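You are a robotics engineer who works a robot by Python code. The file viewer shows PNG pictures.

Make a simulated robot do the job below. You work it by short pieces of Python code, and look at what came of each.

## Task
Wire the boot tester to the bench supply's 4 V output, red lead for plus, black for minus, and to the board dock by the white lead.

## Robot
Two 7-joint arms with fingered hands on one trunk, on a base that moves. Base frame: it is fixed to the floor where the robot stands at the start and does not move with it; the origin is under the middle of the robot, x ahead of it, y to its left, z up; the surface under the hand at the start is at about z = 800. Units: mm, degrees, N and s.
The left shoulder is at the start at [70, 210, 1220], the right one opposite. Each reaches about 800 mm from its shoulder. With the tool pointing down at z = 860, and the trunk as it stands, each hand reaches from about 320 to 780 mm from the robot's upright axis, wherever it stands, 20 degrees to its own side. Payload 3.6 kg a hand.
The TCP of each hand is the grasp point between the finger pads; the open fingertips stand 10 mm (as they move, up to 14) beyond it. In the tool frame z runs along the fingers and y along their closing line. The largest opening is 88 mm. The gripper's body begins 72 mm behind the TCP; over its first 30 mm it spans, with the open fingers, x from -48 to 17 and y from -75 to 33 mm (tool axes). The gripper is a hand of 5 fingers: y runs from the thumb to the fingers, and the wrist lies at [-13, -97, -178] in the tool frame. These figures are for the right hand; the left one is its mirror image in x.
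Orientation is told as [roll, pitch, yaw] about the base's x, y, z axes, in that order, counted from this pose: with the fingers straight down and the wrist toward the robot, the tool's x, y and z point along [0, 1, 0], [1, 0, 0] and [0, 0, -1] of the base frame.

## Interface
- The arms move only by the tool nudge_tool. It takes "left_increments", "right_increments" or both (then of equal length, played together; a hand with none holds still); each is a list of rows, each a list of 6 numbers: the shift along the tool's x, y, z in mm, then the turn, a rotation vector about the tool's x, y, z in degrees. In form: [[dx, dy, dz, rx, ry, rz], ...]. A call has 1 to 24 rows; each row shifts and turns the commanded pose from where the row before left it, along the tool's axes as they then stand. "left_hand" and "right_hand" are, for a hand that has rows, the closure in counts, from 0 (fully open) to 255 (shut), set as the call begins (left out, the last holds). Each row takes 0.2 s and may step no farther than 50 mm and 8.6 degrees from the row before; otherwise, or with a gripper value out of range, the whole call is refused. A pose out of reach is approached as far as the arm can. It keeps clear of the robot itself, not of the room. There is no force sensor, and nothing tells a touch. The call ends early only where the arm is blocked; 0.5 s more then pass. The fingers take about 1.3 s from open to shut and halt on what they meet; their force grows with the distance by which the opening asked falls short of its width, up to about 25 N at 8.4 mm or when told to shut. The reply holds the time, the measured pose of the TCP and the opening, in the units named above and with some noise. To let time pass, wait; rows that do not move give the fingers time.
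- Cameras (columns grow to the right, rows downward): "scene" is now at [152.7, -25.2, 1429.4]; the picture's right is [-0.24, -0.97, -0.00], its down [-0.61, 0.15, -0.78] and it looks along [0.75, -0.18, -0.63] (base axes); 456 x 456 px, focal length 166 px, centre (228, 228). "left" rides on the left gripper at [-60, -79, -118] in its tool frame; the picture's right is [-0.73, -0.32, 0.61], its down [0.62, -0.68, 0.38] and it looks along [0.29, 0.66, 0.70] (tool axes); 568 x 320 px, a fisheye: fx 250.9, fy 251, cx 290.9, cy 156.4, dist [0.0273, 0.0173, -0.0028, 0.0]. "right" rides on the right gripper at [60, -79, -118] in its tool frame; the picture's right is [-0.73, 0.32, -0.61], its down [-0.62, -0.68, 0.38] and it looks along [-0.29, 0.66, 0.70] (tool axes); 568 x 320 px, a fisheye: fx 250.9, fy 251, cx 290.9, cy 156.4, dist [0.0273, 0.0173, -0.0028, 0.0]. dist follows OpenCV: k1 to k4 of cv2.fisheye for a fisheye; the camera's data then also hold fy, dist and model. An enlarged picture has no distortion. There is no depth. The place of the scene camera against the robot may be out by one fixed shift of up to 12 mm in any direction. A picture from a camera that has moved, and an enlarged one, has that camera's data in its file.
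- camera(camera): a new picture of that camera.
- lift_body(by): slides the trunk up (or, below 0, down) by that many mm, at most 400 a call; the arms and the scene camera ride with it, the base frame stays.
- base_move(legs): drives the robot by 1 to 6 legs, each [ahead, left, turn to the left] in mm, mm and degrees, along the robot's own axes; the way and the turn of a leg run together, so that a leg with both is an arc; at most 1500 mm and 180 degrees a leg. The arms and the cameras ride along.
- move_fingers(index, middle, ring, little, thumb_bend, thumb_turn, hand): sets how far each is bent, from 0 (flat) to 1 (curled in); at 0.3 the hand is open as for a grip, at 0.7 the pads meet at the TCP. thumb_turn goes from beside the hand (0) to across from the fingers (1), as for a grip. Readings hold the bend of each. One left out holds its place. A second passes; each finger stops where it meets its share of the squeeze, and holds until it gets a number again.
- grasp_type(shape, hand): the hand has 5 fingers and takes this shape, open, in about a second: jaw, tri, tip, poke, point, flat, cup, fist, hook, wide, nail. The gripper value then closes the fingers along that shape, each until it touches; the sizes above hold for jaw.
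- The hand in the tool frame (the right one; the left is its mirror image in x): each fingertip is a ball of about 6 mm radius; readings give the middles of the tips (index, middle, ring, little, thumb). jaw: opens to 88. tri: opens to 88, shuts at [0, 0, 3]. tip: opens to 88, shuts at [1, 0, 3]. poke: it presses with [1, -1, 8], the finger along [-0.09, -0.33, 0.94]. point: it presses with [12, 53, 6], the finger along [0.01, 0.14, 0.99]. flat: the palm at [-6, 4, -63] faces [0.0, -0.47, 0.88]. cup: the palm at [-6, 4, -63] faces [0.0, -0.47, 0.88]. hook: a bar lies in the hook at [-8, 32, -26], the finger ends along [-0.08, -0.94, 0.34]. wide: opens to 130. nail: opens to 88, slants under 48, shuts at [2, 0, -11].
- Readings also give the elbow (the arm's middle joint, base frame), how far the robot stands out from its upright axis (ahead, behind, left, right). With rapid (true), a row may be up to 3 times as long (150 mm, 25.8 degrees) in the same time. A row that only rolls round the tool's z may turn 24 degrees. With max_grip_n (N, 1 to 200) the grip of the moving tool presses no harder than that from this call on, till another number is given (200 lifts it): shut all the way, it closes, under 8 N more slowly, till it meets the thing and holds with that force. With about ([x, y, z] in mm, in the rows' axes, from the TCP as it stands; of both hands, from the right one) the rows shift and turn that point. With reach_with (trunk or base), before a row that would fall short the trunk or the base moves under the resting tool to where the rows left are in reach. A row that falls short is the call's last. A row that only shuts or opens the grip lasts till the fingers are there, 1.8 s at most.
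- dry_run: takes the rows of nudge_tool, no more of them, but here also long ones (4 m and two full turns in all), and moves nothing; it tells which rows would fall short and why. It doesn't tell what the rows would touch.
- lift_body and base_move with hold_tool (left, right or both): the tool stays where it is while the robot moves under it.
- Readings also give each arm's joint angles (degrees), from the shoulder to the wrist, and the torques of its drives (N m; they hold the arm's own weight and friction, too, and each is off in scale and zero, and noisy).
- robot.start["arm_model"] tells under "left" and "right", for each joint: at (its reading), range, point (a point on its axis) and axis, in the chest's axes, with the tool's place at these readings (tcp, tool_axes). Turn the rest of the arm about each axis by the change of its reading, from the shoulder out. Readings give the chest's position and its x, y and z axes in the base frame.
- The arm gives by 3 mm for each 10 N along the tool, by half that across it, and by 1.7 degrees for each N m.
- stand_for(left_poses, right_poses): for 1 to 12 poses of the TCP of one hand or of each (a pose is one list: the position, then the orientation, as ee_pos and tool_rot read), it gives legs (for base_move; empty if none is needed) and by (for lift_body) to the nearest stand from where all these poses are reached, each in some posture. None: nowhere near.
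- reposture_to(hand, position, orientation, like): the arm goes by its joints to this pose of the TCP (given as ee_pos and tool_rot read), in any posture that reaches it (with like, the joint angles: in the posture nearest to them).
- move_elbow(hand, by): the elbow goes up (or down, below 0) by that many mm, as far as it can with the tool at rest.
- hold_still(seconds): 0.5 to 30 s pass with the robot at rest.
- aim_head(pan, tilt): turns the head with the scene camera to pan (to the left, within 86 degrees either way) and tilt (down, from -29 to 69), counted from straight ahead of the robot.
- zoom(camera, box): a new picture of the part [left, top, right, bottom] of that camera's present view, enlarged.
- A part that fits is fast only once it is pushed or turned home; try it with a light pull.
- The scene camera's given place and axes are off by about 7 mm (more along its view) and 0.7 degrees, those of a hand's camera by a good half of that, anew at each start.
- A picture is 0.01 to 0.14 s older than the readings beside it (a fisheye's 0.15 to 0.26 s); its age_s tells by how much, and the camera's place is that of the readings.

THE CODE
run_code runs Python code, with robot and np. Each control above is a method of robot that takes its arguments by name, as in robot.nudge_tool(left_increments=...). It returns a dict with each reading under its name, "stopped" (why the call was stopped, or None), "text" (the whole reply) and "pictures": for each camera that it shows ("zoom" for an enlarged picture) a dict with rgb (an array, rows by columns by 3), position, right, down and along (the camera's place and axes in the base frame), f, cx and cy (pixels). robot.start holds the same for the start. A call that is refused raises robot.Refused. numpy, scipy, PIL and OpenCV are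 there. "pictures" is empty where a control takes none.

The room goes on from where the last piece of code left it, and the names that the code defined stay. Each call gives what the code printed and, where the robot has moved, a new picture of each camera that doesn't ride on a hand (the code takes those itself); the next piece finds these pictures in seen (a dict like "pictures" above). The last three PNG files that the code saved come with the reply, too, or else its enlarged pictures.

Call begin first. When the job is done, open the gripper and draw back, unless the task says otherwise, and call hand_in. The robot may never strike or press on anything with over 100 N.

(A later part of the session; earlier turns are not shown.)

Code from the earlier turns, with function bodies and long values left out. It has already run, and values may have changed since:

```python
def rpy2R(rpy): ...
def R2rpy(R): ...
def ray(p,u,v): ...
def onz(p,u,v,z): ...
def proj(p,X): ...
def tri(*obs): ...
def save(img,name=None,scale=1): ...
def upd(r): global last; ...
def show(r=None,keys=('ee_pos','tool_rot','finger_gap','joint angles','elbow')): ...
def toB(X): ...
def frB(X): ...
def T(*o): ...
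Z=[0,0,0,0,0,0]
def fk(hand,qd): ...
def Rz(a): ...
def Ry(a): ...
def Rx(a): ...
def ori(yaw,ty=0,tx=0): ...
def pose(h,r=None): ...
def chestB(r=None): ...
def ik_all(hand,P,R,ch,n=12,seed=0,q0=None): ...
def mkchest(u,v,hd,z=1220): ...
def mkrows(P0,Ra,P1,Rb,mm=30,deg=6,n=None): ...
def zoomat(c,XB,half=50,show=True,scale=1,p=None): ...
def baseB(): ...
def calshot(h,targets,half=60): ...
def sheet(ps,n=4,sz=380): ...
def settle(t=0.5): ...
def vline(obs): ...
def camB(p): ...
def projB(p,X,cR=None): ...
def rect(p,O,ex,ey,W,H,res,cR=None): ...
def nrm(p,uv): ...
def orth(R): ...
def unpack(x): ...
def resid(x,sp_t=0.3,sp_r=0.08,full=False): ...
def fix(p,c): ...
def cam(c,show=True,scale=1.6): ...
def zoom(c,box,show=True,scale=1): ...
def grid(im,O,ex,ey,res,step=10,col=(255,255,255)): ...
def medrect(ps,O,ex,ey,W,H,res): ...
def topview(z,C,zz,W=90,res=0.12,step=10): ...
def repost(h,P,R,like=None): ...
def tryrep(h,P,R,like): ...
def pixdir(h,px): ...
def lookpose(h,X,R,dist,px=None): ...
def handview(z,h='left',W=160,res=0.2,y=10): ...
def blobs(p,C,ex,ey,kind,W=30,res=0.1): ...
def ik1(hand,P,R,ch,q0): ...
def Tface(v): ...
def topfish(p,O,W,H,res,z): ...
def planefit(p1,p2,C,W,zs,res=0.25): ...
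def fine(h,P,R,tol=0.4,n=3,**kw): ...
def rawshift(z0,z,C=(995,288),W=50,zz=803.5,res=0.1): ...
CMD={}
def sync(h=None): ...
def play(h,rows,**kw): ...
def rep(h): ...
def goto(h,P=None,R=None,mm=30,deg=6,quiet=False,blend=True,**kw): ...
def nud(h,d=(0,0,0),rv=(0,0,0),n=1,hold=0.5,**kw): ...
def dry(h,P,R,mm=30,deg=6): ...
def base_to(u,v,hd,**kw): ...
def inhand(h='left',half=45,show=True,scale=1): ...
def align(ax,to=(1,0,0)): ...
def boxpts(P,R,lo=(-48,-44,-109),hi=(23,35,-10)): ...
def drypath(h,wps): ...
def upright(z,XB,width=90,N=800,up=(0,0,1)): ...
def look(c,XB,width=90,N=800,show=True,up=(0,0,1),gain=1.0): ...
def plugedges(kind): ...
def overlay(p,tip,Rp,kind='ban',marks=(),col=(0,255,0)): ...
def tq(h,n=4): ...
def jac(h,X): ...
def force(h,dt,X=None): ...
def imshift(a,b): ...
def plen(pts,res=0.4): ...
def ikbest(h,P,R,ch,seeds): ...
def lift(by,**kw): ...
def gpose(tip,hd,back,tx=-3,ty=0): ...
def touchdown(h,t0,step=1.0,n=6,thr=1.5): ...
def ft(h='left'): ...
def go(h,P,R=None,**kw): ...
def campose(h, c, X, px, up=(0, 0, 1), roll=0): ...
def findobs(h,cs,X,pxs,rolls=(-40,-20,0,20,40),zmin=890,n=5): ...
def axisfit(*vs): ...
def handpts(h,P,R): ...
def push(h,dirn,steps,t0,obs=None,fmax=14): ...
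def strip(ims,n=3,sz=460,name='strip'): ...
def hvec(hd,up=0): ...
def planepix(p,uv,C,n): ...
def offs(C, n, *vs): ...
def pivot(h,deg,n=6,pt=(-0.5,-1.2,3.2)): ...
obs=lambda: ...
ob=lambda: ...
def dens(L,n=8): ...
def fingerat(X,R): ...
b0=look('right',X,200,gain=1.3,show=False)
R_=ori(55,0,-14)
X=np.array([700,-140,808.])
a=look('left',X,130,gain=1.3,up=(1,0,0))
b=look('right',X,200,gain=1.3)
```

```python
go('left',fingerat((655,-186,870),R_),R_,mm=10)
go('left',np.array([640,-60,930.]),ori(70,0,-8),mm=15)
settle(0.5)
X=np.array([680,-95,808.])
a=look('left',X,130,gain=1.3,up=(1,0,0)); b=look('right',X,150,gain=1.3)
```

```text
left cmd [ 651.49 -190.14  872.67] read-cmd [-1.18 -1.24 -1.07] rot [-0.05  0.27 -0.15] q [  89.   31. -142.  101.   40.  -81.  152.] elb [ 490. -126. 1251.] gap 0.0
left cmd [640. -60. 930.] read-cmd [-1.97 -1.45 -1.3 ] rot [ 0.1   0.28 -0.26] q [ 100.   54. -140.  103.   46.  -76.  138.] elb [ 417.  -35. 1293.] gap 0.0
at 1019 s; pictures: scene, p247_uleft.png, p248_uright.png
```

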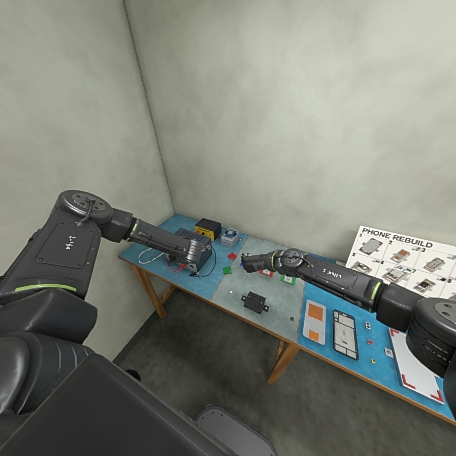

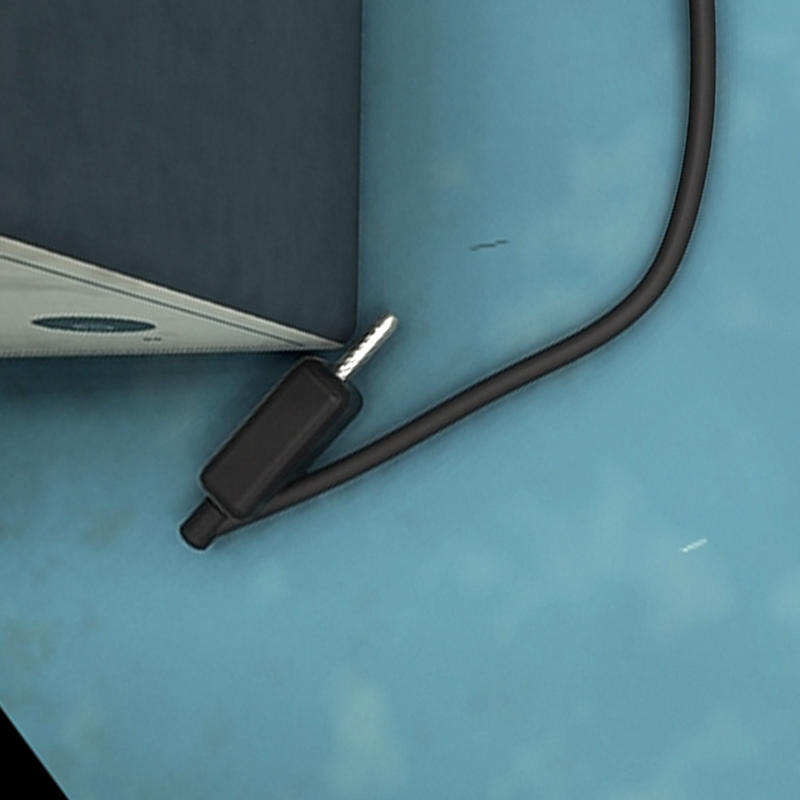

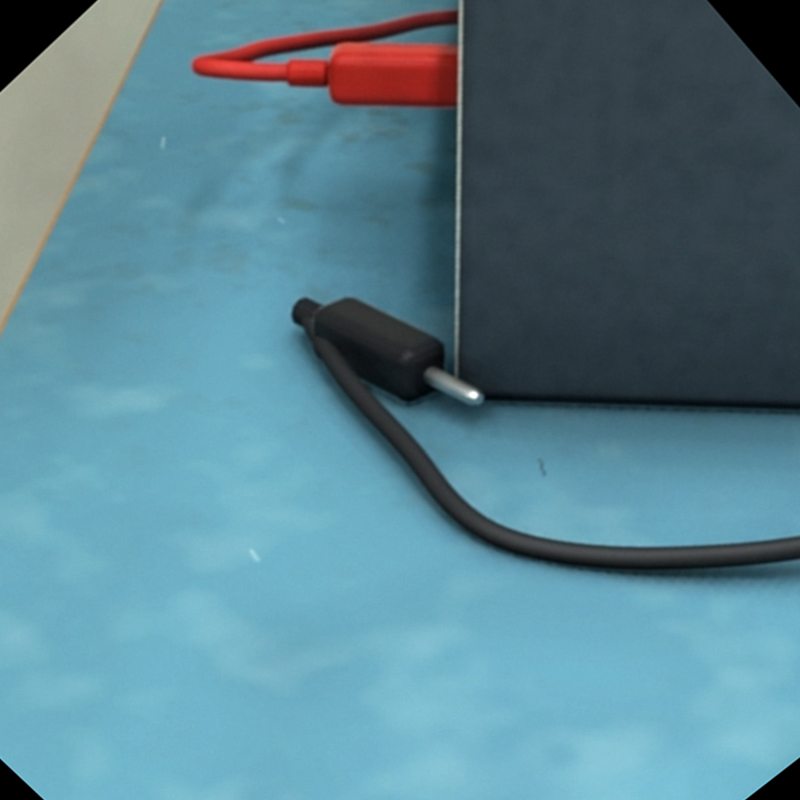

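```python
print(T((a,394,316),(b,482,399)),T((a,192,538),(b,300,308)))
R_=ori(62,0,-16)
go('left',fingerat((690,-135,935),R_),R_,mm=15)
go('left',fingerat((708,-124,860),R_),R_,mm=12)
go('left',fingerat((708,-124,815),R_),R_,mm=8)
go('left',fingerat((708,-124,808.8),R_),R_,mm=2)
settle(0.5); rep('left')
b0=look('right',X,170,gain=1.3,show=False)
R2=ori(58,0,-13)
go('left',fingerat((660,-132,808.8),R2),R2,mm=4,deg=1)
settle(0.5)
b=look('right',X,170,gain=1.3,show=False); a=look('left',X,130,gain=1.3,up=(1,0,0),show=False)
strip([b0['rgb'],b['rgb'],a['rgb']],n=2,sz=560)
```

```text
(array([694.6 , -93.77, 807.8 ]), [0.8, 0.8]) (array([657.71, -58.25, 808.77]), [0.2, 0.2])
left cmd [ 686.98 -139.62  937.48] read-cmd [-0.93 -1.46  0.52] rot [-0.04  0.13  0.43] q [  98.   36. -141.  100.   47.  -82.  144.] elb [ 477. -102. 1294.] gap 0.0
left cmd [ 704.98 -128.62  862.48] read-cmd [ 0.23 -0.59 -1.78] rot [-0.04  0.13 -0.07] q [  86.   32. -139.   84.   43.  -74.  144.] elb [ 488. -122. 1234.] gap 0.0
left cmd [ 704.98 -128.62  817.48] read-cmd [0.08 0.1  1.22] rot [-0.09  0.05 -0.1 ] q [  75.   32. -131.   75.   37.  -74.  141.] elb [ 476. -128. 1186.] gap 0.0
left cmd [ 704.98 -128.62  811.28] read-cmd [ 2.35 -0.55  0.02] rot [-0.04  0.13 -0.17] q [  74.   31. -130.   73.   37.  -73.  141.] elb [ 476. -128. 1180.] gap 0.0
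left cmd [ 704.98 -128.62  811.28] read-cmd [ 2.39 -0.64  0.02] rot [-0.04  0.13 -0.17] q [  74.   31. -130.   73.   37.  -73.  141.] elb [ 476. -128. 1180.] gap 0.0
left cmd [ 656.74 -136.28  811.57] read-cmd [ 0.63 -0.04 -0.27] rot [-0.02 -0.22  0.25] q [  76.   38. -133.   88.   31.  -76.  146.] elb [ 462.  -97. 1193.] gap 0.0
at 1030 s; pictures: scene, p249_strip.png
```

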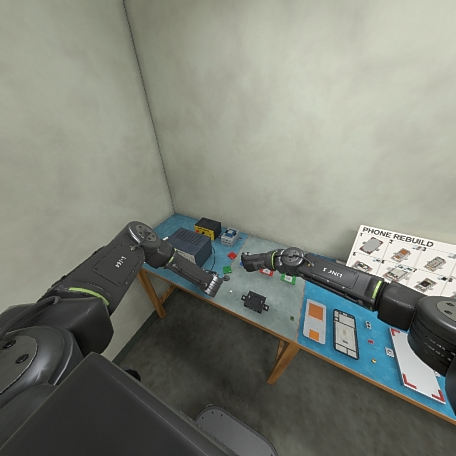

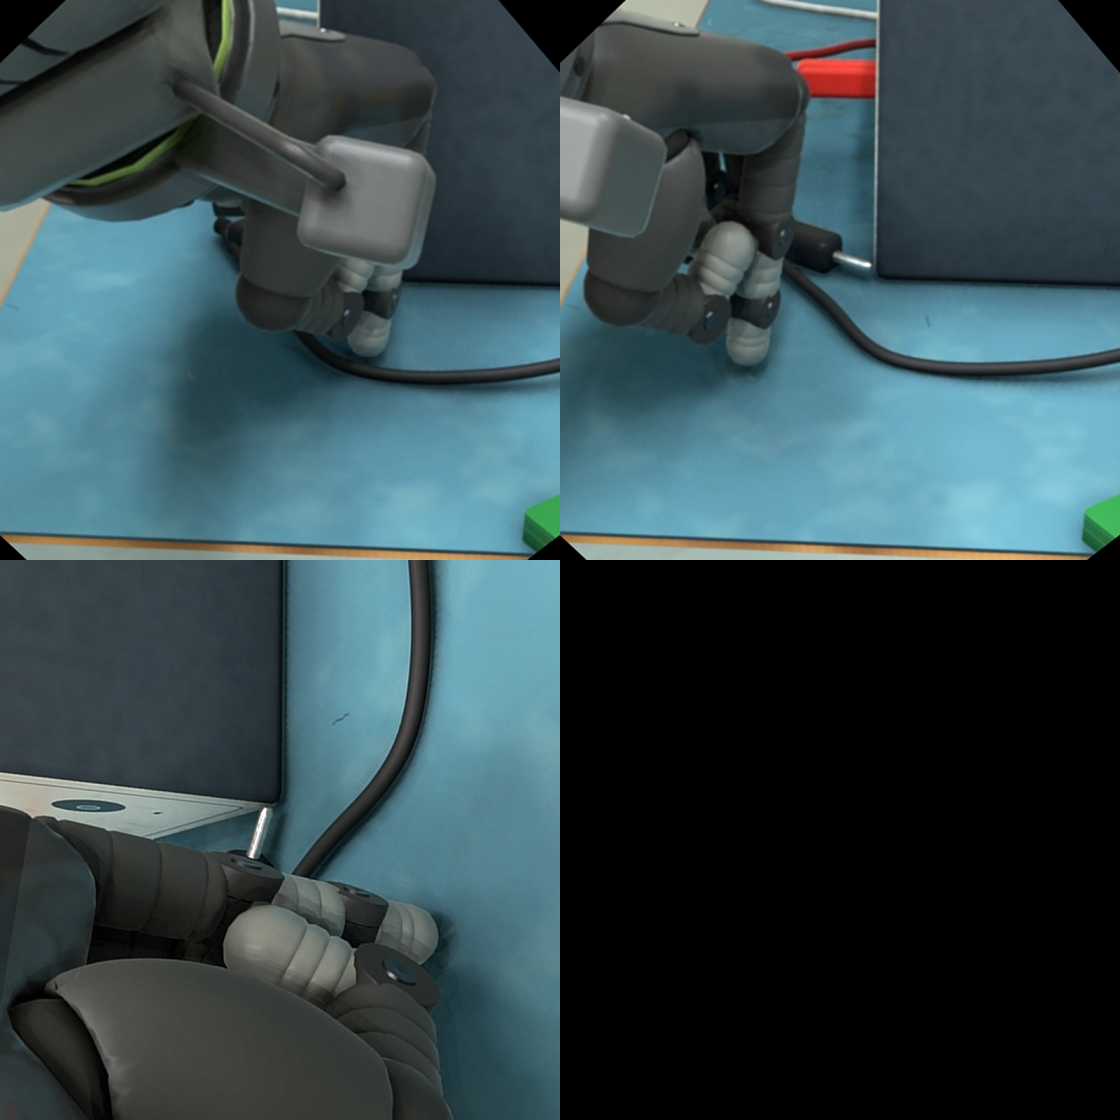

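```python
go('left',fingerat((650,-132,870),R2),R2,mm=10)
go('left',np.array([625,-50,915.]),ori(72,0,-6),mm=15)
upd(robot.grasp_type(shape='tip',hand='left'))
play('left',[Z]*4,left_hand=188)
settle(0.5)
X=np.array([668,-80,808.])
a=look('left',X,110,gain=1.3,up=(1,0,0)); b=look('right',X,120,gain=1.3)
```

```text
left cmd [ 646.74 -136.28  872.77] read-cmd [ 0.06 -0.04 -1.37] rot [-0.19 -0.11 -0.24] q [  84.   44. -133.  101.   32.  -81.  143.] elb [ 454.  -70. 1236.] gap 0.0
left cmd [625. -50. 915.] read-cmd [ 0.28 -0.2  -1.  ] rot [ 0.19 -0.06 -0.  ] q [  93.   59. -132.  103.   43.  -78.  135.] elb [ 398.  -19. 1268.] gap 0.0
at 1037 s; pictures: scene, p250_uleft.png, p251_uright.png
```

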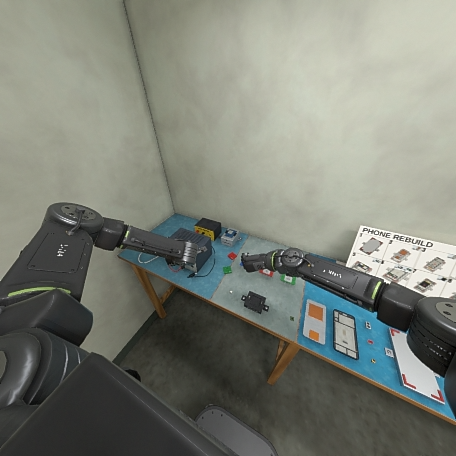

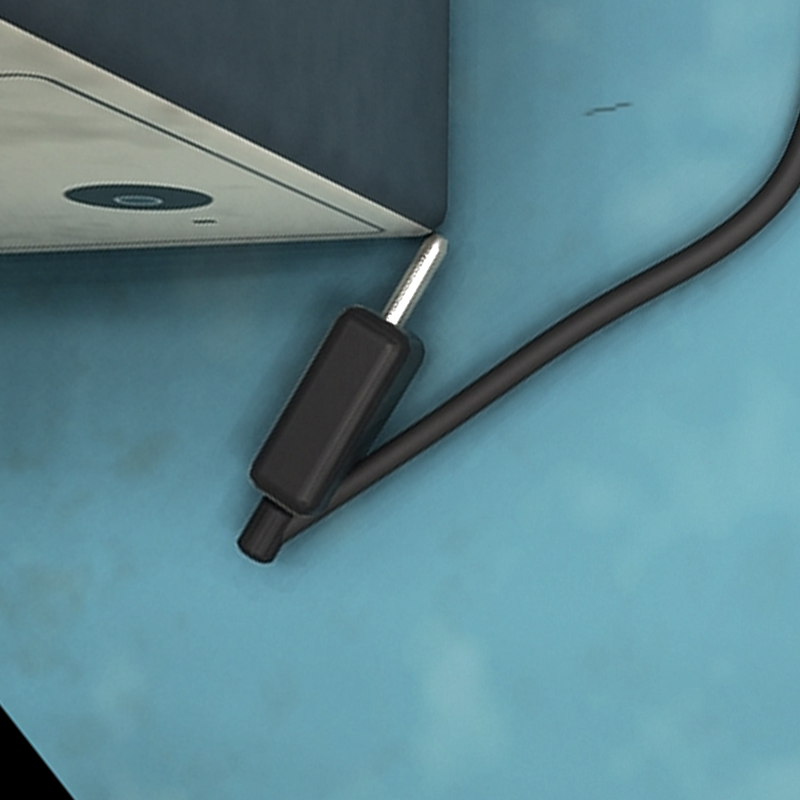

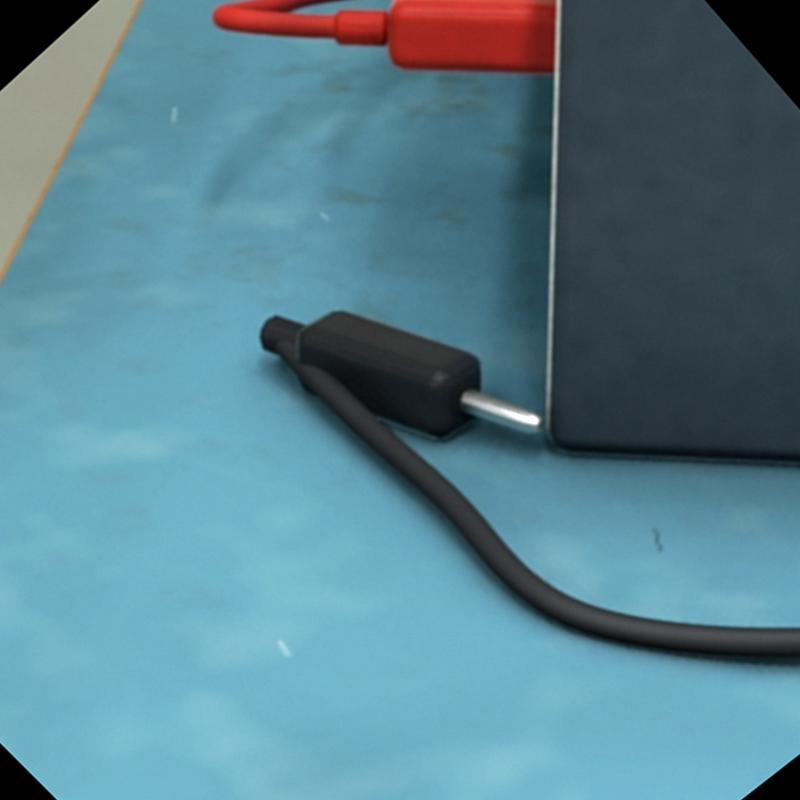

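```python
r=axisfit((a,(441,236),(255,552)),(b,(541,423),(268,333)))
print(T((a,255,552),(b,268,333)), 'corner',T((a,440,226),(b,553,448)))
print('socket',T((a,138,199),(b,553,185)))
tip=r[0]; hd=np.degrees(np.arctan2(r[1][1],r[1][0]))
for tx,ty in [(-4,0),(-10,0),(-8,-6)]:
    Pg,Rg=gpose(tip,hd,38.5,tx,ty); Pg=np.array([Pg[0],Pg[1],812.])
    print(tx,ty,Pg,{k:np.round(v).tolist() for k,v in handpts('left',Pg,Rg).items()})
print(drypath('left',[(Pg+np.array([-5,-10,50]),Rg),(Pg,Rg)]))
```

```text
tip [689.85 -86.16 808.36] [0.5, 0.5] heading -32.6 pitch up 0.7
(array([646.22, -58.43, 807.91]), [0.7, 0.7]) corner (array([691.89, -84.49, 803.42]), [0.7, 0.7])
socket (array([691.29, -53.27, 832.97]), [1.9, 1.9])
-4 0 [657.44 -65.4  812.  ] {'ringPIP': [634.0, -41.0, 837.0], 'litPIP': [623.0, -37.0, 846.0], 'litMCP': [623.0, -32.0, 885.0], 'idxDIP': [683.0, -53.0, 821.0], 'idxPIP': [689.0, -46.0, 841.0], 'idxMCP': [682.0, -63.0, 881.0], 'thbase': [648.0, -118.0, 874.0], 'cam': [661.0, -171.0, 924.0]}
-10 0 [657.44 -65.4  812.  ] {'ringPIP': [633.0, -43.0, 837.0], 'litPIP': [621.0, -40.0, 847.0], 'litMCP': [619.0, -38.0, 886.0], 'idxDIP': [683.0, -54.0, 823.0], 'idxPIP': [687.0, -49.0, 845.0], 'idxMCP': [678.0, -69.0, 882.0], 'thbase': [645.0, -124.0, 868.0], 'cam': [655.0, -181.0, 914.0]}
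-8 -6 [657.44 -65.4  812.  ] {'ringPIP': [631.0, -41.0, 834.0], 'litPIP': [619.0, -37.0, 842.0], 'litMCP': [614.0, -32.0, 880.0], 'idxDIP': [682.0, -53.0, 824.0], 'idxPIP': [685.0, -46.0, 845.0], 'idxMCP': [673.0, -63.0, 884.0], 'thbase': [641.0, -119.0, 872.0], 'cam': [647.0, -171.0, 924.0]}
('every row is in reach', 4)
at 1037 s; pictures: scene
```

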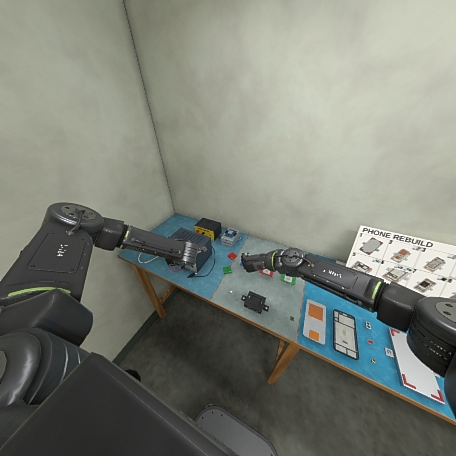

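```python
Pg,Rg=gpose(tip,hd,38.5,-7,-10); 
off=Rg@np.array([-0.5,-0.8,3.2])
Pg=np.array([Pg[0]-off[0],Pg[1]-off[1],812.]); print(Pg)
play('left',[Z]*2,left_hand=192)
go('left',Pg+np.array([-8,-8,60]),Rg,mm=12)
go('left',Pg+np.array([-1,-1,16]),Rg,mm=8)
go('left',Pg+np.array([0,0,4]),Rg,mm=4)
settle(0.5)
t0=tq('left')
touchdown('left',t0,1.0,5)
P,R=pose('left'); rep('left')
a=look('left',P+np.array([8,-5,0]),80,gain=1.5); b=look('right',P+np.array([8,0,5]),100,gain=1.3)
```

```text
[656.76 -64.48 812.  ]
left cmd [648.76 -72.48 872.  ] read-cmd [-0.4  -0.05  0.3 ] rot [ 0.01  0.2  -0.15] q [  81.   60. -126.  101.   23.  -65.  139.] elb [ 385.  -15. 1234.] gap 21.9
left cmd [655.76 -65.48 828.  ] read-cmd [-0.64 -1.43  1.1 ] rot [-0.13  0.16 -0.17] q [  72.   57. -121.   92.   20.  -60.  140.] elb [ 394.  -25. 1204.] gap 21.9
left cmd [656.76 -64.48 816.  ] read-cmd [ 2.01 -0.21 -2.  ] rot [-0.13  0.16 -0.17] q [  70.   56. -121.   89.   19.  -59.  141.] elb [ 397.  -31. 1195.] gap 21.9
cmd z 815.0 read 813.0 F [ 0.28  0.1  -0.2 ] [[0.4, 17.4, 3.2], [8.3, -3.1, -40.5], [0.1, -16.9, 2.0]]
cmd z 814.0 read 814.0 F [-0.48 -0.03  0.28] [[0.4, 17.4, 3.2], [8.3, -3.1, -40.5], [0.1, -16.9, 2.0]]
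cmd z 813.0 read 813.9 F [-0.83 -0.62  1.04] [[0.4, 17.4, 3.2], [8.3, -3.1, -40.5], [0.1, -16.9, 2.0]]
cmd z 812.0 read 811.6 F [-1.08 -0.44 -0.81] [[0.4, 17.4, 3.2], [8.3, -3.1, -40.5], [0.1, -16.9, 2.0]]
cmd z 811.0 read 812.1 F [-0.74 -0.46 -3.16] [[0.4, 17.4, 3.2], [8.3, -3.1, -40.5], [0.0, -17.1, 0.9]]
left cmd [656.76 -64.48 811.  ] read-cmd [ 0.62 -0.19  1.1 ] rot [-0.11 -0.2  -0.1 ] q [  69.   55. -121.   88.   18.  -58.  142.] elb [ 395.  -30. 1191.] gap 22.3
at 1052 s; pictures: scene, p252_uleft.png, p253_uright.png
```

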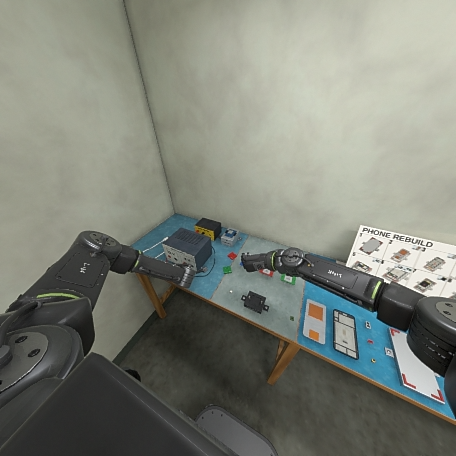

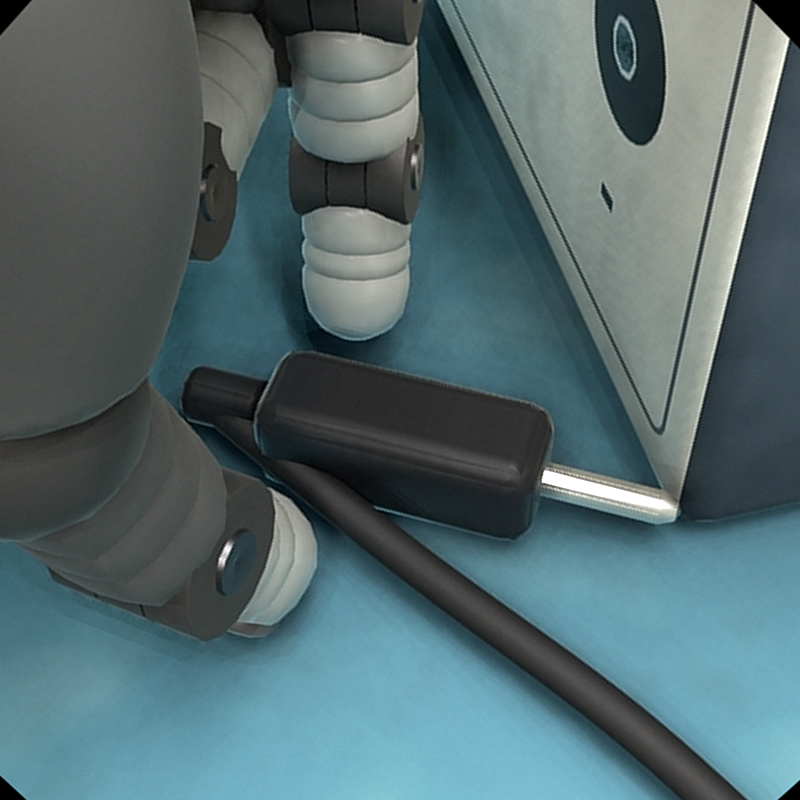

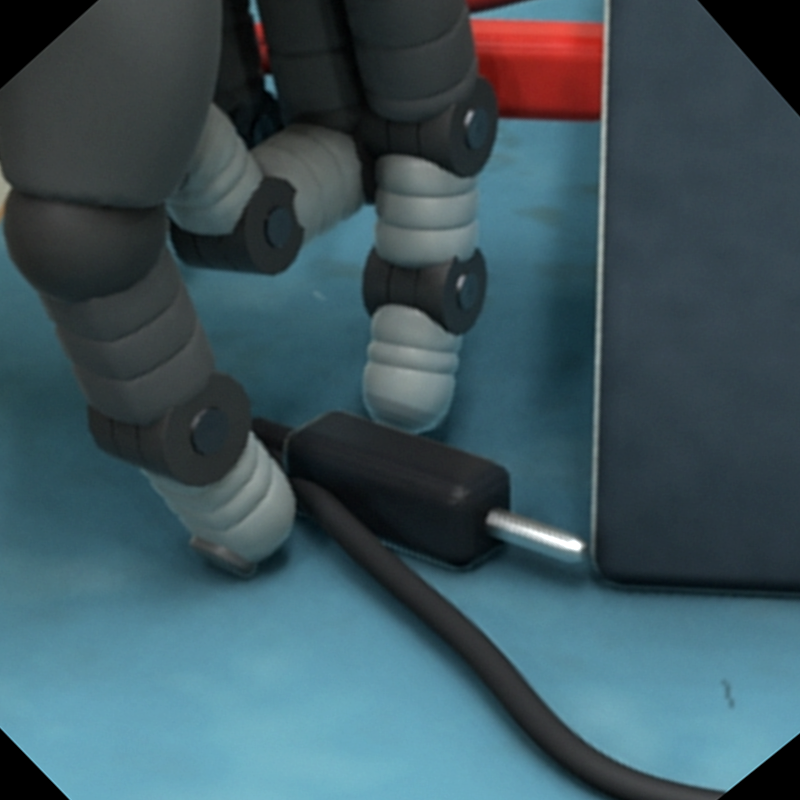

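```python
nud('left',(0,0,0.8))
play('left',[Z]*6,left_hand=255,max_grip_n=6)
settle(0.8); print(ft())
a=look('left',P+np.array([8,-5,0]),80,gain=1.5); b=look('right',P+np.array([8,0,5]),100,gain=1.3)
```

```text
([[-0.6, 8.5, 3.9], [7.7, -1.8, -48.9], [-0.3, -10.8, 3.0]], 2.6)
at 1056 s; pictures: scene, p254_uleft.png, p255_uright.png
```

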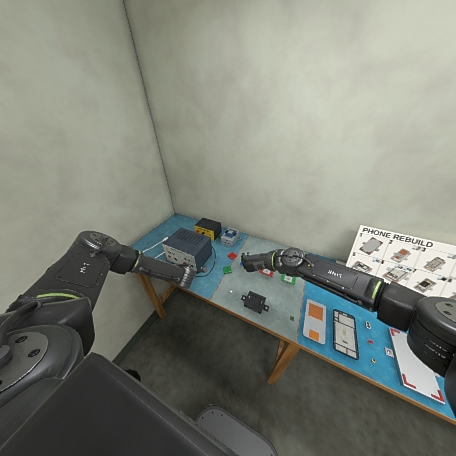

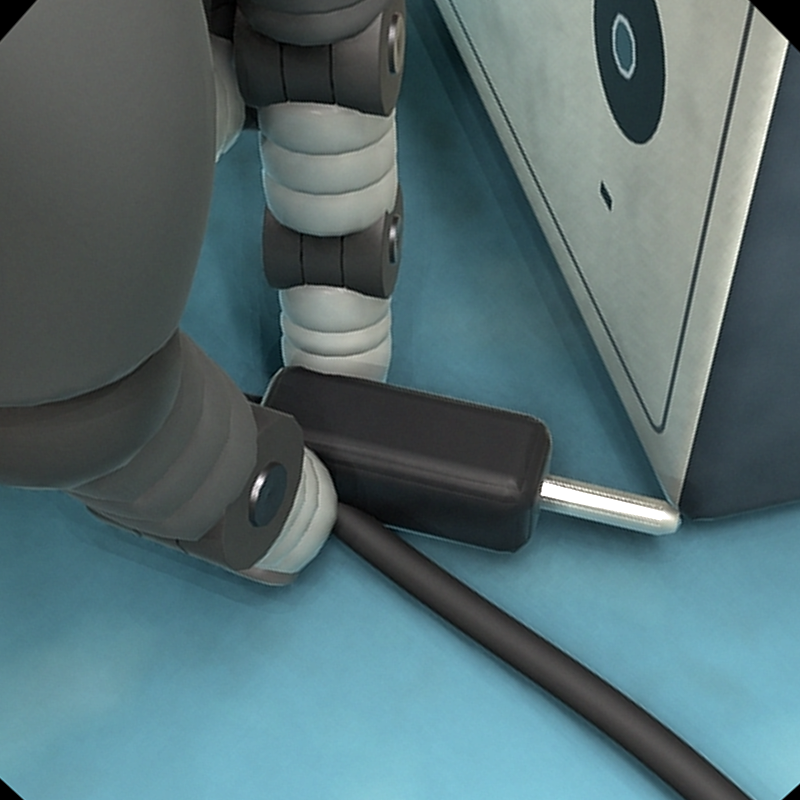

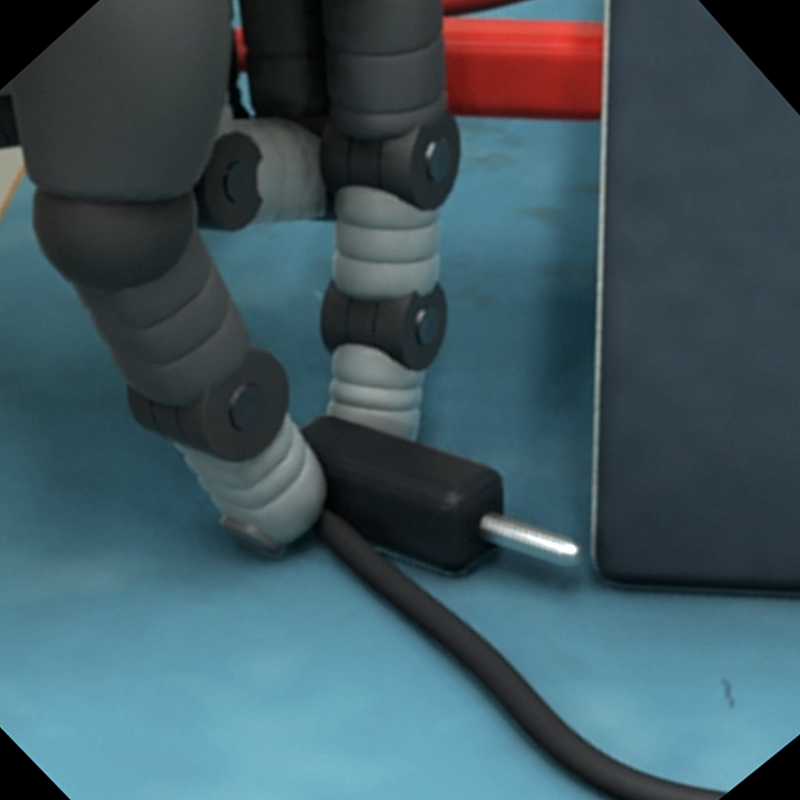

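```python
play('left',[Z]*3,left_hand=255,max_grip_n=18)
settle(0.5); print(ft())
go('left',Pg+np.array([-6,0,6]),Rg,mm=3)
go('left',np.array([645,-66,835.]),ori(70,-10,-6),mm=5,deg=3)
go('left',np.array([644,-60,846.]),ori(89,-10,-4),mm=5,deg=4)
Xs=np.array([680,-60.5,841.5])
obsL=campose('right',np.array([645,-450,925.]),Xs,(200,130),roll=-100)
obsH=campose('right',np.array([635,-440,1150.]),Xs,(200,130),roll=-80)
go('right',obsL[0],obsL[1],mm=20)
settle(0.7); print(ft())
P,R=pose('left')
a=look('left',P+np.array([25,0,-3]),80,gain=1.5); b=look('right',P+np.array([20,0,-8]),110,gain=1.3)
```

```text
([[-0.6, 8.5, 3.9], [7.3, -1.3, -49.1], [-0.3, -10.8, 3.0]], 2.0)
left cmd [650.76 -64.48 818.  ] read-cmd [ 0.61 -0.41 -1.8 ] rot [ 0.03 -0.16  0.01] q [  69.   57. -120.   91.   18.  -60.  142.] elb [ 391.  -27. 1198.] gap 2.0
left cmd [645. -66. 835.] read-cmd [ 0.73  0.49 -0.5 ] rot [ 0.17 -0.11 -0.05] q [  70.   56. -117.   93.   27.  -70.  145.] elb [ 394.  -33. 1201.] gap 2.0
left cmd [644. -60. 846.] read-cmd [-0.52 -0.05 -1.1 ] rot [0.36 0.02 0.21] q [  70.   53. -112.   88.   40.  -79.  151.] elb [ 411.  -43. 1200.] gap 2.0
right cmd [ 653.53 -300.46  961.47] read-cmd [ 1.02 -1.64 -0.37] rot [-0.14 -0.13 -0.03] q [ 49.  14. -81.  74. -35.  26. -13.] elb [ 458. -735. 1081.] gap 0.2
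([[-1.5, 7.2, 4.8], [7.3, -1.3, -49.1], [-0.3, -10.8, 3.0]], 2.0)
at 1063 s; pictures: scene, p256_uleft.png, p257_uright.png
```

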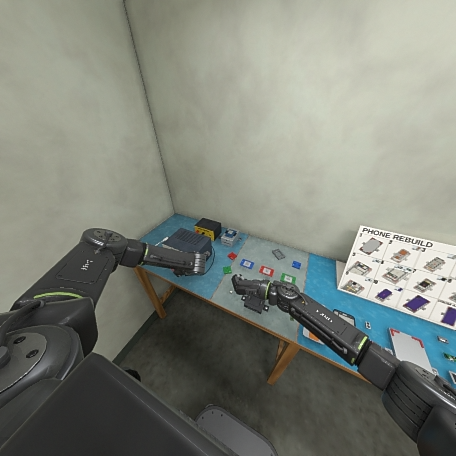

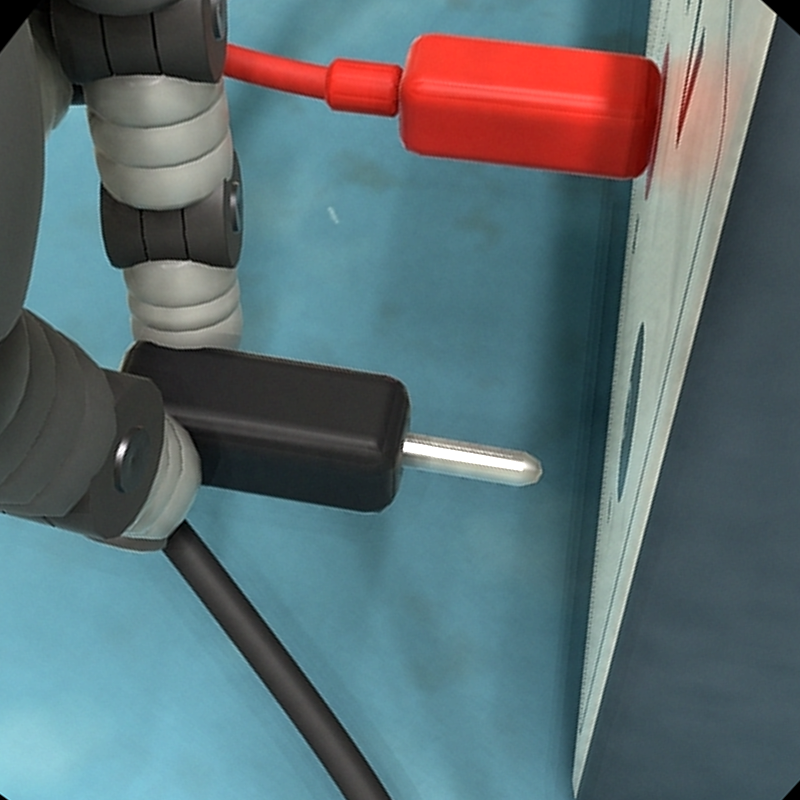

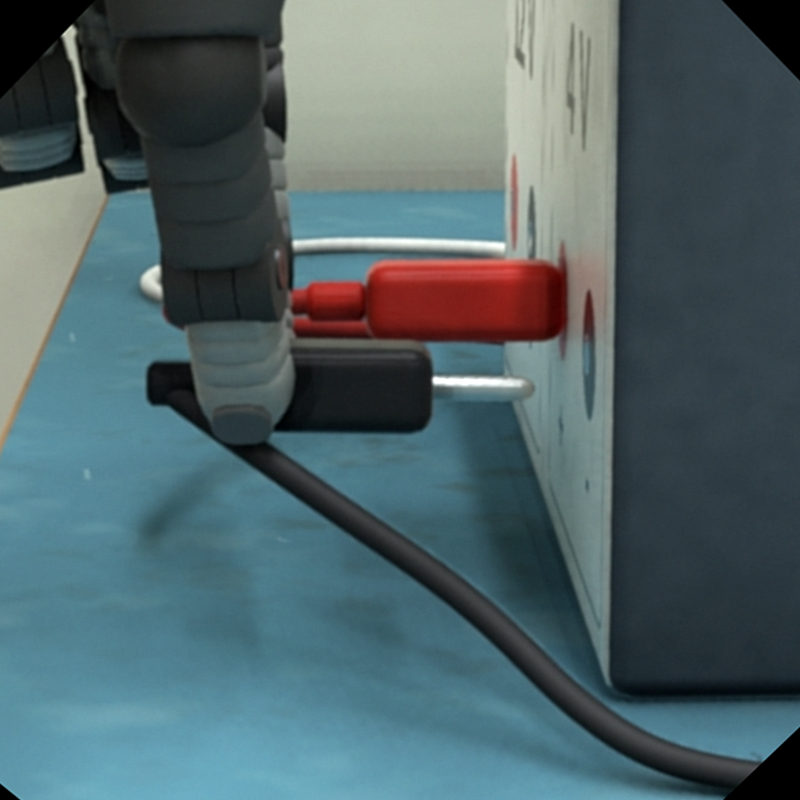

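```python
r=axisfit((a,(542,470),(404,449)),(b,(534,388),(433,386)))
S=T((a,631,412),(b,588,354)); print(S)
SMs=np.array([692.3,-60.5,841.5]); Ns=hvec(-1.0,0)
print(offs(SMs,Ns,(a,(542,470),(631,412)),(b,(534,388),(588,354))))
print(axisfit((a,(660,118),(400,90)),(b,(565,300),(367,301))))
```

```text
tip [682.51 -64.58 839.35] [0.9, 0.9] heading -0.8 pitch up -1.6
(array([690.51, -58.83, 842.88]), [0.9, 0.9])
tip - socket [-8.05 -5.79 -3.5 ] res [-0.05 -0.01  0.05  0.  ]
[-8.05 -5.79 -3.5 ]
tip [691.56 -16.58 842.71] [0.7, 0.7] heading -0.1 pitch up -0.2
(array([691.56, -16.58, 842.71]), array([ 1., -0., -0.]))
at 1063 s; pictures: none, as the robot has not moved
```

```python
P0,R0=CMD['left']
go('left',np.array(P0)+np.array([3.5,5.7,2.6]),ori(89,-8.6,-4),mm=2,deg=1)
settle(0.7)
a=look('left',SMs+np.array([-8,0,0]),50,gain=1.4); b=look('right',SMs+np.array([-8,0,0]),50,gain=1.3)
```

```text
SKIP [647.5 -54.3 848.6] left hand would fall short: row 10, 11, 12, 13, 14, 15 (row 10: joint 3, 6, 7 at its end (1 is at the shoulder); short by 2.0 mm and 6.0 degrees; no clear posture reaches the last pose from here; it does with the base 100.0 mm ahead and 0.0 to the left; it does with the tool turned by [-11.0, -26.0, -10.0] degrees about the base axes; with reach_with the robot looks for a place from which the rows are in reach)
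at 1064 s; pictures: scene, p258_uleft.png, p259_uright.png
```

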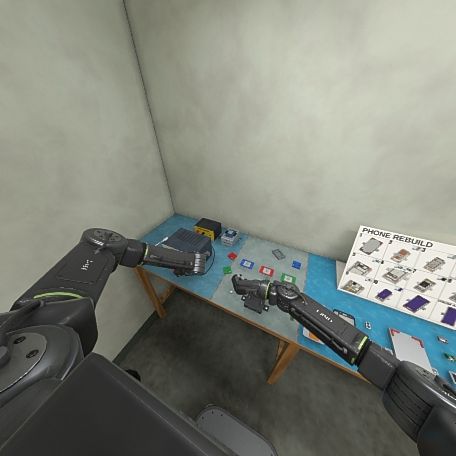

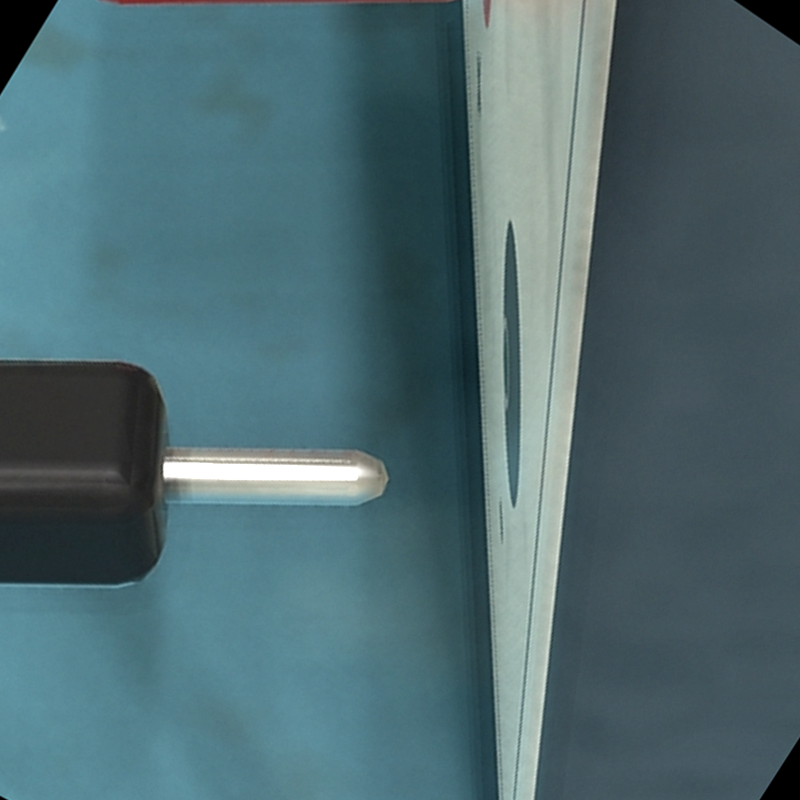

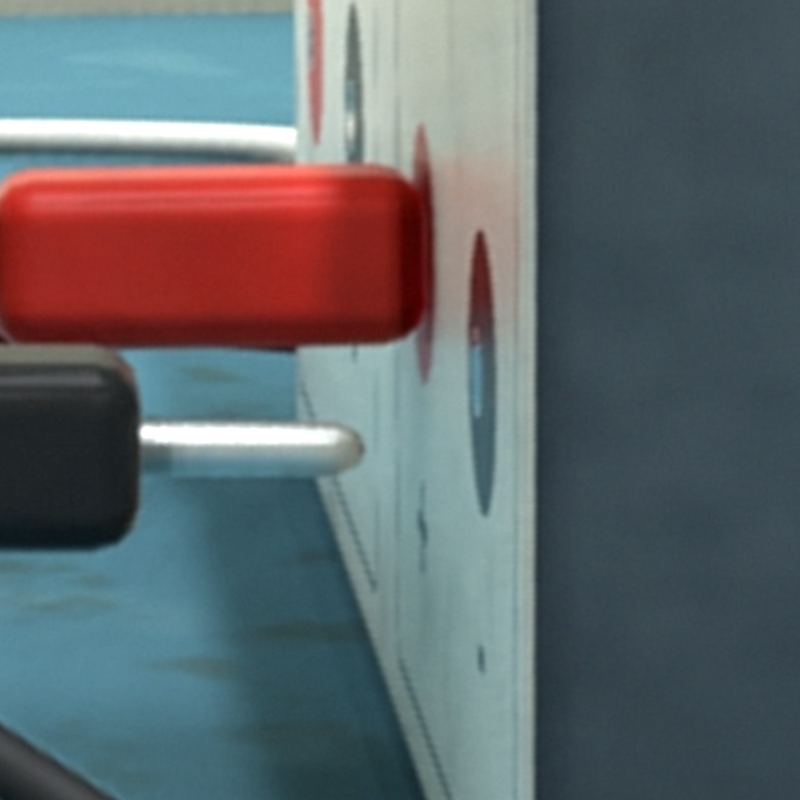

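```python
import types
used={}
for n,f in list(globals().items()):
    if isinstance(f,types.FunctionType):
        for nm in f.__code__.co_names:
            if nm in globals() and not isinstance(globals()[nm],(types.FunctionType,types.ModuleType,type)):
                used.setdefault(nm,[]).append(n)
for k,v in used.items(): print(k,v)
```

```text
R0 ['rpy2R', 'R2rpy', 'ori']
cnt ['save']
robot ['cam', 'zoom', 'play', 'dry', 'base_to', 'calshot', 'settle', 'repost', 'tryrep', 'drypath', 'tq', 'lift']
last ['upd', 'show', 'pose', 'chestB', 'baseB', 'base_to', 'repost', 'fine', 'rep', 'jac', 'touchdown', 'ft', 'findobs', 'f']
RB ['toB', 'frB', 'pose', 'chestB', 'repost', 'f']
AM ['fk', 'ik_all', 'ik1', 'jac']
x ['ik_all', 'ik1']
CMD ['play', 'goto', 'dry', 'nud', 'sync', 'rep', 'drypath', 'touchdown', 'go', 'push', 'pivot']
HB ['baseB']
CAL ['calshot']
NS ['unpack']
SO ['unpack']
SR ['unpack']
SC ['unpack']
TA ['resid']
DA ['resid']
TB ['resid']
DB ['resid']
TP ['resid']
HE ['fix']
CT ['pixdir', 'lookpose', 'campose']
SPp ['obs']
PLUG ['plugedges']
pi ['plugedges']
SM ['ob']
ftip ['fingerat']
at 1064 s; pictures: none, as the robot has not moved
```

```python
R0=np.array([[0,1,0],[1,0,0],[0,0,-1.]])
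rep('left')
print(np.round(ori(89,-10,-4)-CMD['left'][1],4))
Pc0=np.array(CMD['left'][0])
print(offs(SMs,Ns,(a,(389,479),(511,363)),(b,(364,449),(482,373))))
go('left',Pc0+np.array([3.5,5.7,2.6]),ori(89,-8.6,-4),mm=2,deg=1)
settle(0.7)
a=look('left',SMs+np.array([-8,0,0]),50,gain=1.4); b=look('right',SMs+np.array([-8,0,0]),50,gain=1.3)
```

```text
left cmd [644. -60. 846.] read-cmd [-0.45 -0.24 -1.1 ] rot [0.36 0.02 0.21] q [  70.   53. -112.   88.   40.  -79.  151.] elb [ 409.  -39. 1198.] gap 2.0
[[-0. -0.  0.]
 [-0.  0.  0.]
 [-0.  0.  0.]]
tip - socket [-8.03 -6.21 -3.42] res [-0.15 -0.01  0.15  0.  ]
[-8.03 -6.21 -3.42]
left cmd [647.5 -54.3 848.6] read-cmd [ 0.    0.34 -0.4 ] rot [-0.05  0.02  0.2 ] q [  70.   53. -112.   86.   42.  -78.  148.] elb [ 415.  -42. 1200.] gap 2.0
at 1066 s; pictures: scene, p260_uleft.png, p261_uright.png
```

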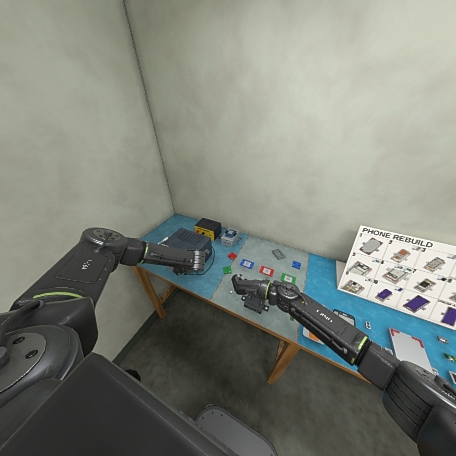

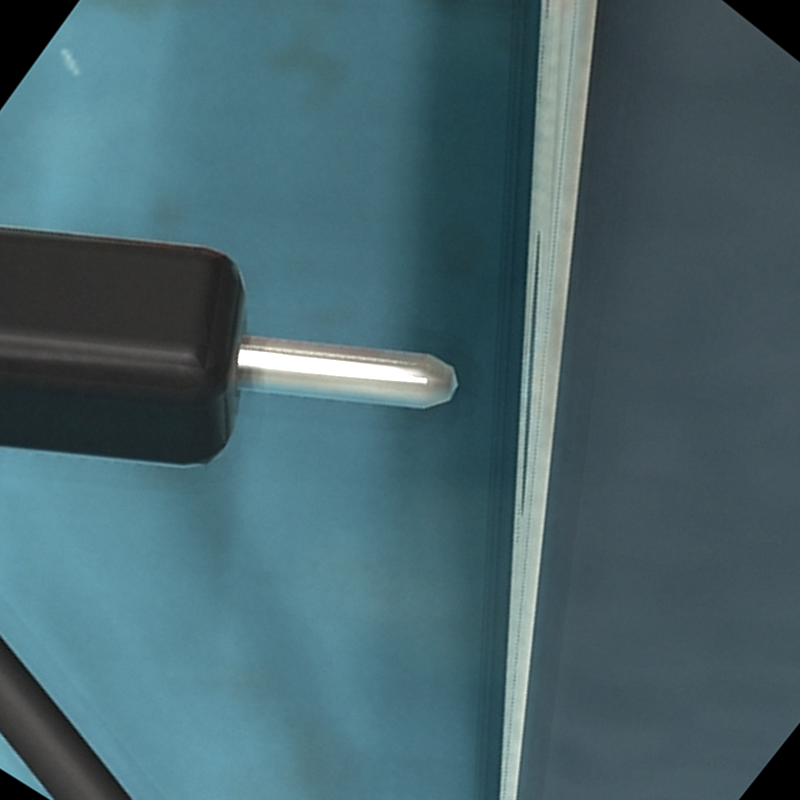

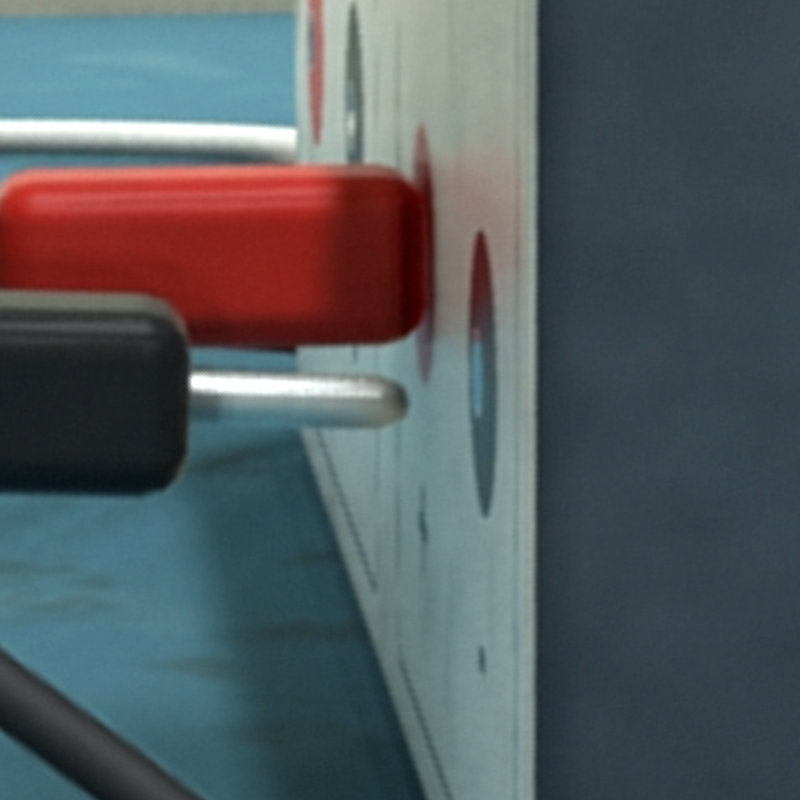

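```python
o=offs(SMs,Ns,(a,(458,384),(530,373)),(b,(409,402),(482,373)))
print(axisfit((a,(458,384),(240,362)),(b,(409,402),(190,395))))
Pc0=np.array(CMD['left'][0])
go('left',Pc0+np.array([2.0,-o[1],-o[2]-0.9]),ori(89,-7.0,-4),mm=2,deg=1)
settle(0.6)
a=look('left',SMs+np.array([-8,0,0]),50,gain=1.4); b=look('right',SMs+np.array([-8,0,0]),50,gain=1.3)
```

```text
tip - socket [-4.5   0.1  -1.79] res [-0.08 -0.02  0.09  0.01]
tip [686.48 -58.37 840.76] [1.4, 1.4] heading -1.9 pitch up -2.7
(array([686.48, -58.37, 840.76]), array([ 1.  , -0.03, -0.05]))
left cmd [649.5  -54.4  849.49] read-cmd [ 1.16  0.56 -1.89] rot [ 0.13 -0.08  0.11] q [  71.   52. -112.   84.   43.  -79.  146.] elb [ 416.  -43. 1197.] gap 2.0
at 1067 s; pictures: scene, p262_uleft.png, p263_uright.png
```

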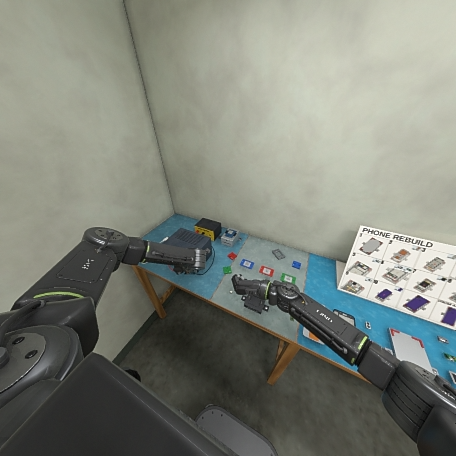

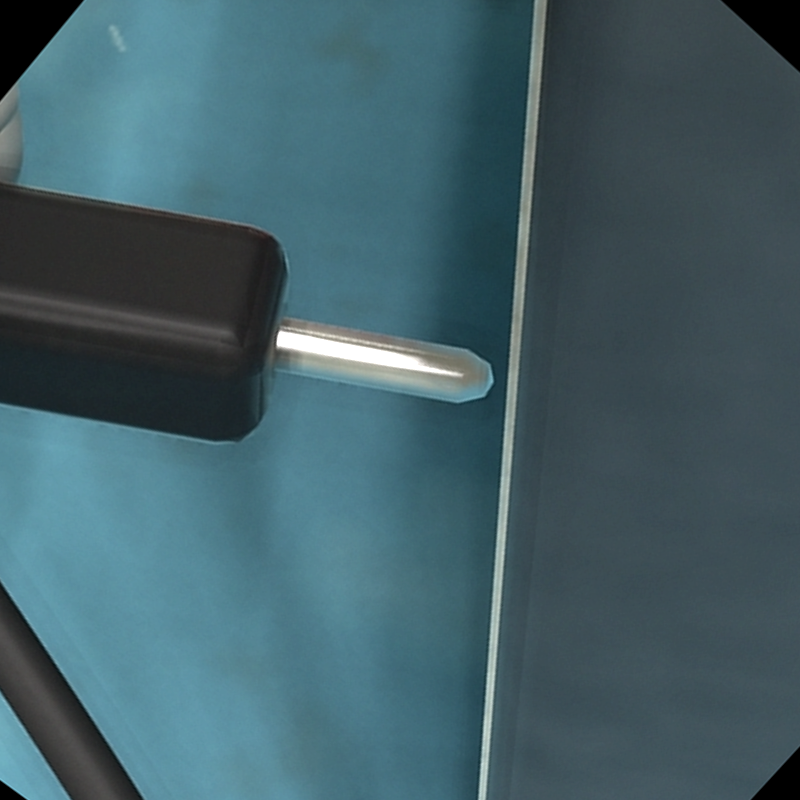

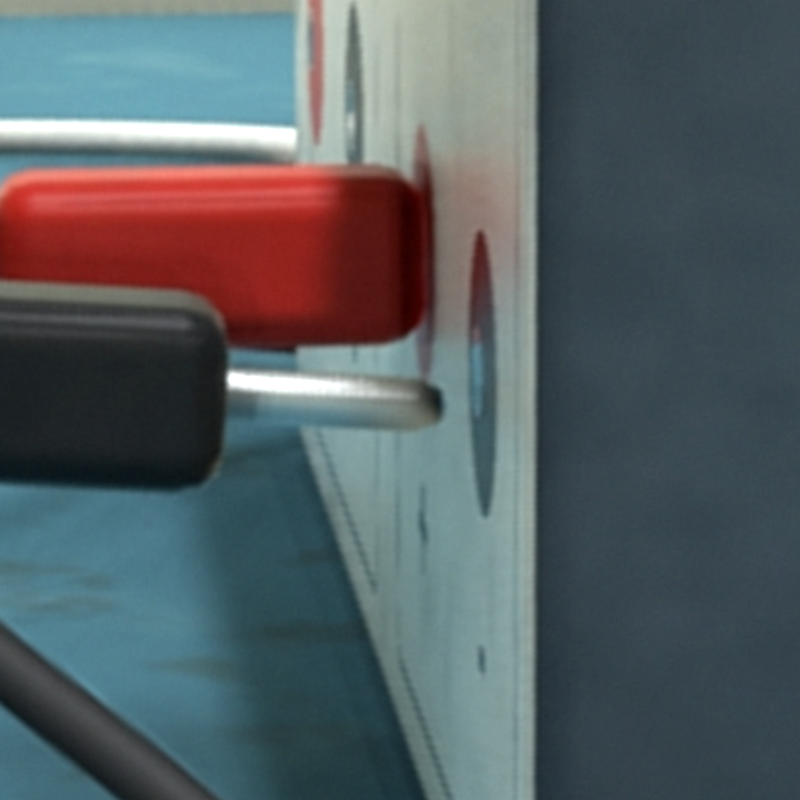

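```python
Pc0,Rc0=CMD['left']; Pc0=np.array(Pc0)
tt=np.array([-38.5,-1,3.2+38.5*np.tan(np.radians(11.0))])
Rn=ori(89,-11,-4)
print(Rn@tt-Rc0@tt)
go('left',Pc0+Rc0@tt-Rn@tt+np.array([0,0,2.0]),Rn,mm=2,deg=1)
settle(0.6)
a=look('left',SMs+np.array([-8,0,0]),50,gain=1.4); b=look('right',SMs+np.array([-8,0,0]),50,gain=1.3)
```

```text
[ 0.32 -0.01  2.77]
left cmd [649.18 -54.39 848.72] read-cmd [ 0.38 -0.5  -0.92] rot [-0.13 -0.17  0.22] q [  70.   53. -111.   87.   39.  -78.  150.] elb [ 408.  -41. 1200.] gap 2.0
at 1069 s; pictures: scene, p264_uleft.png, p265_uright.png
```

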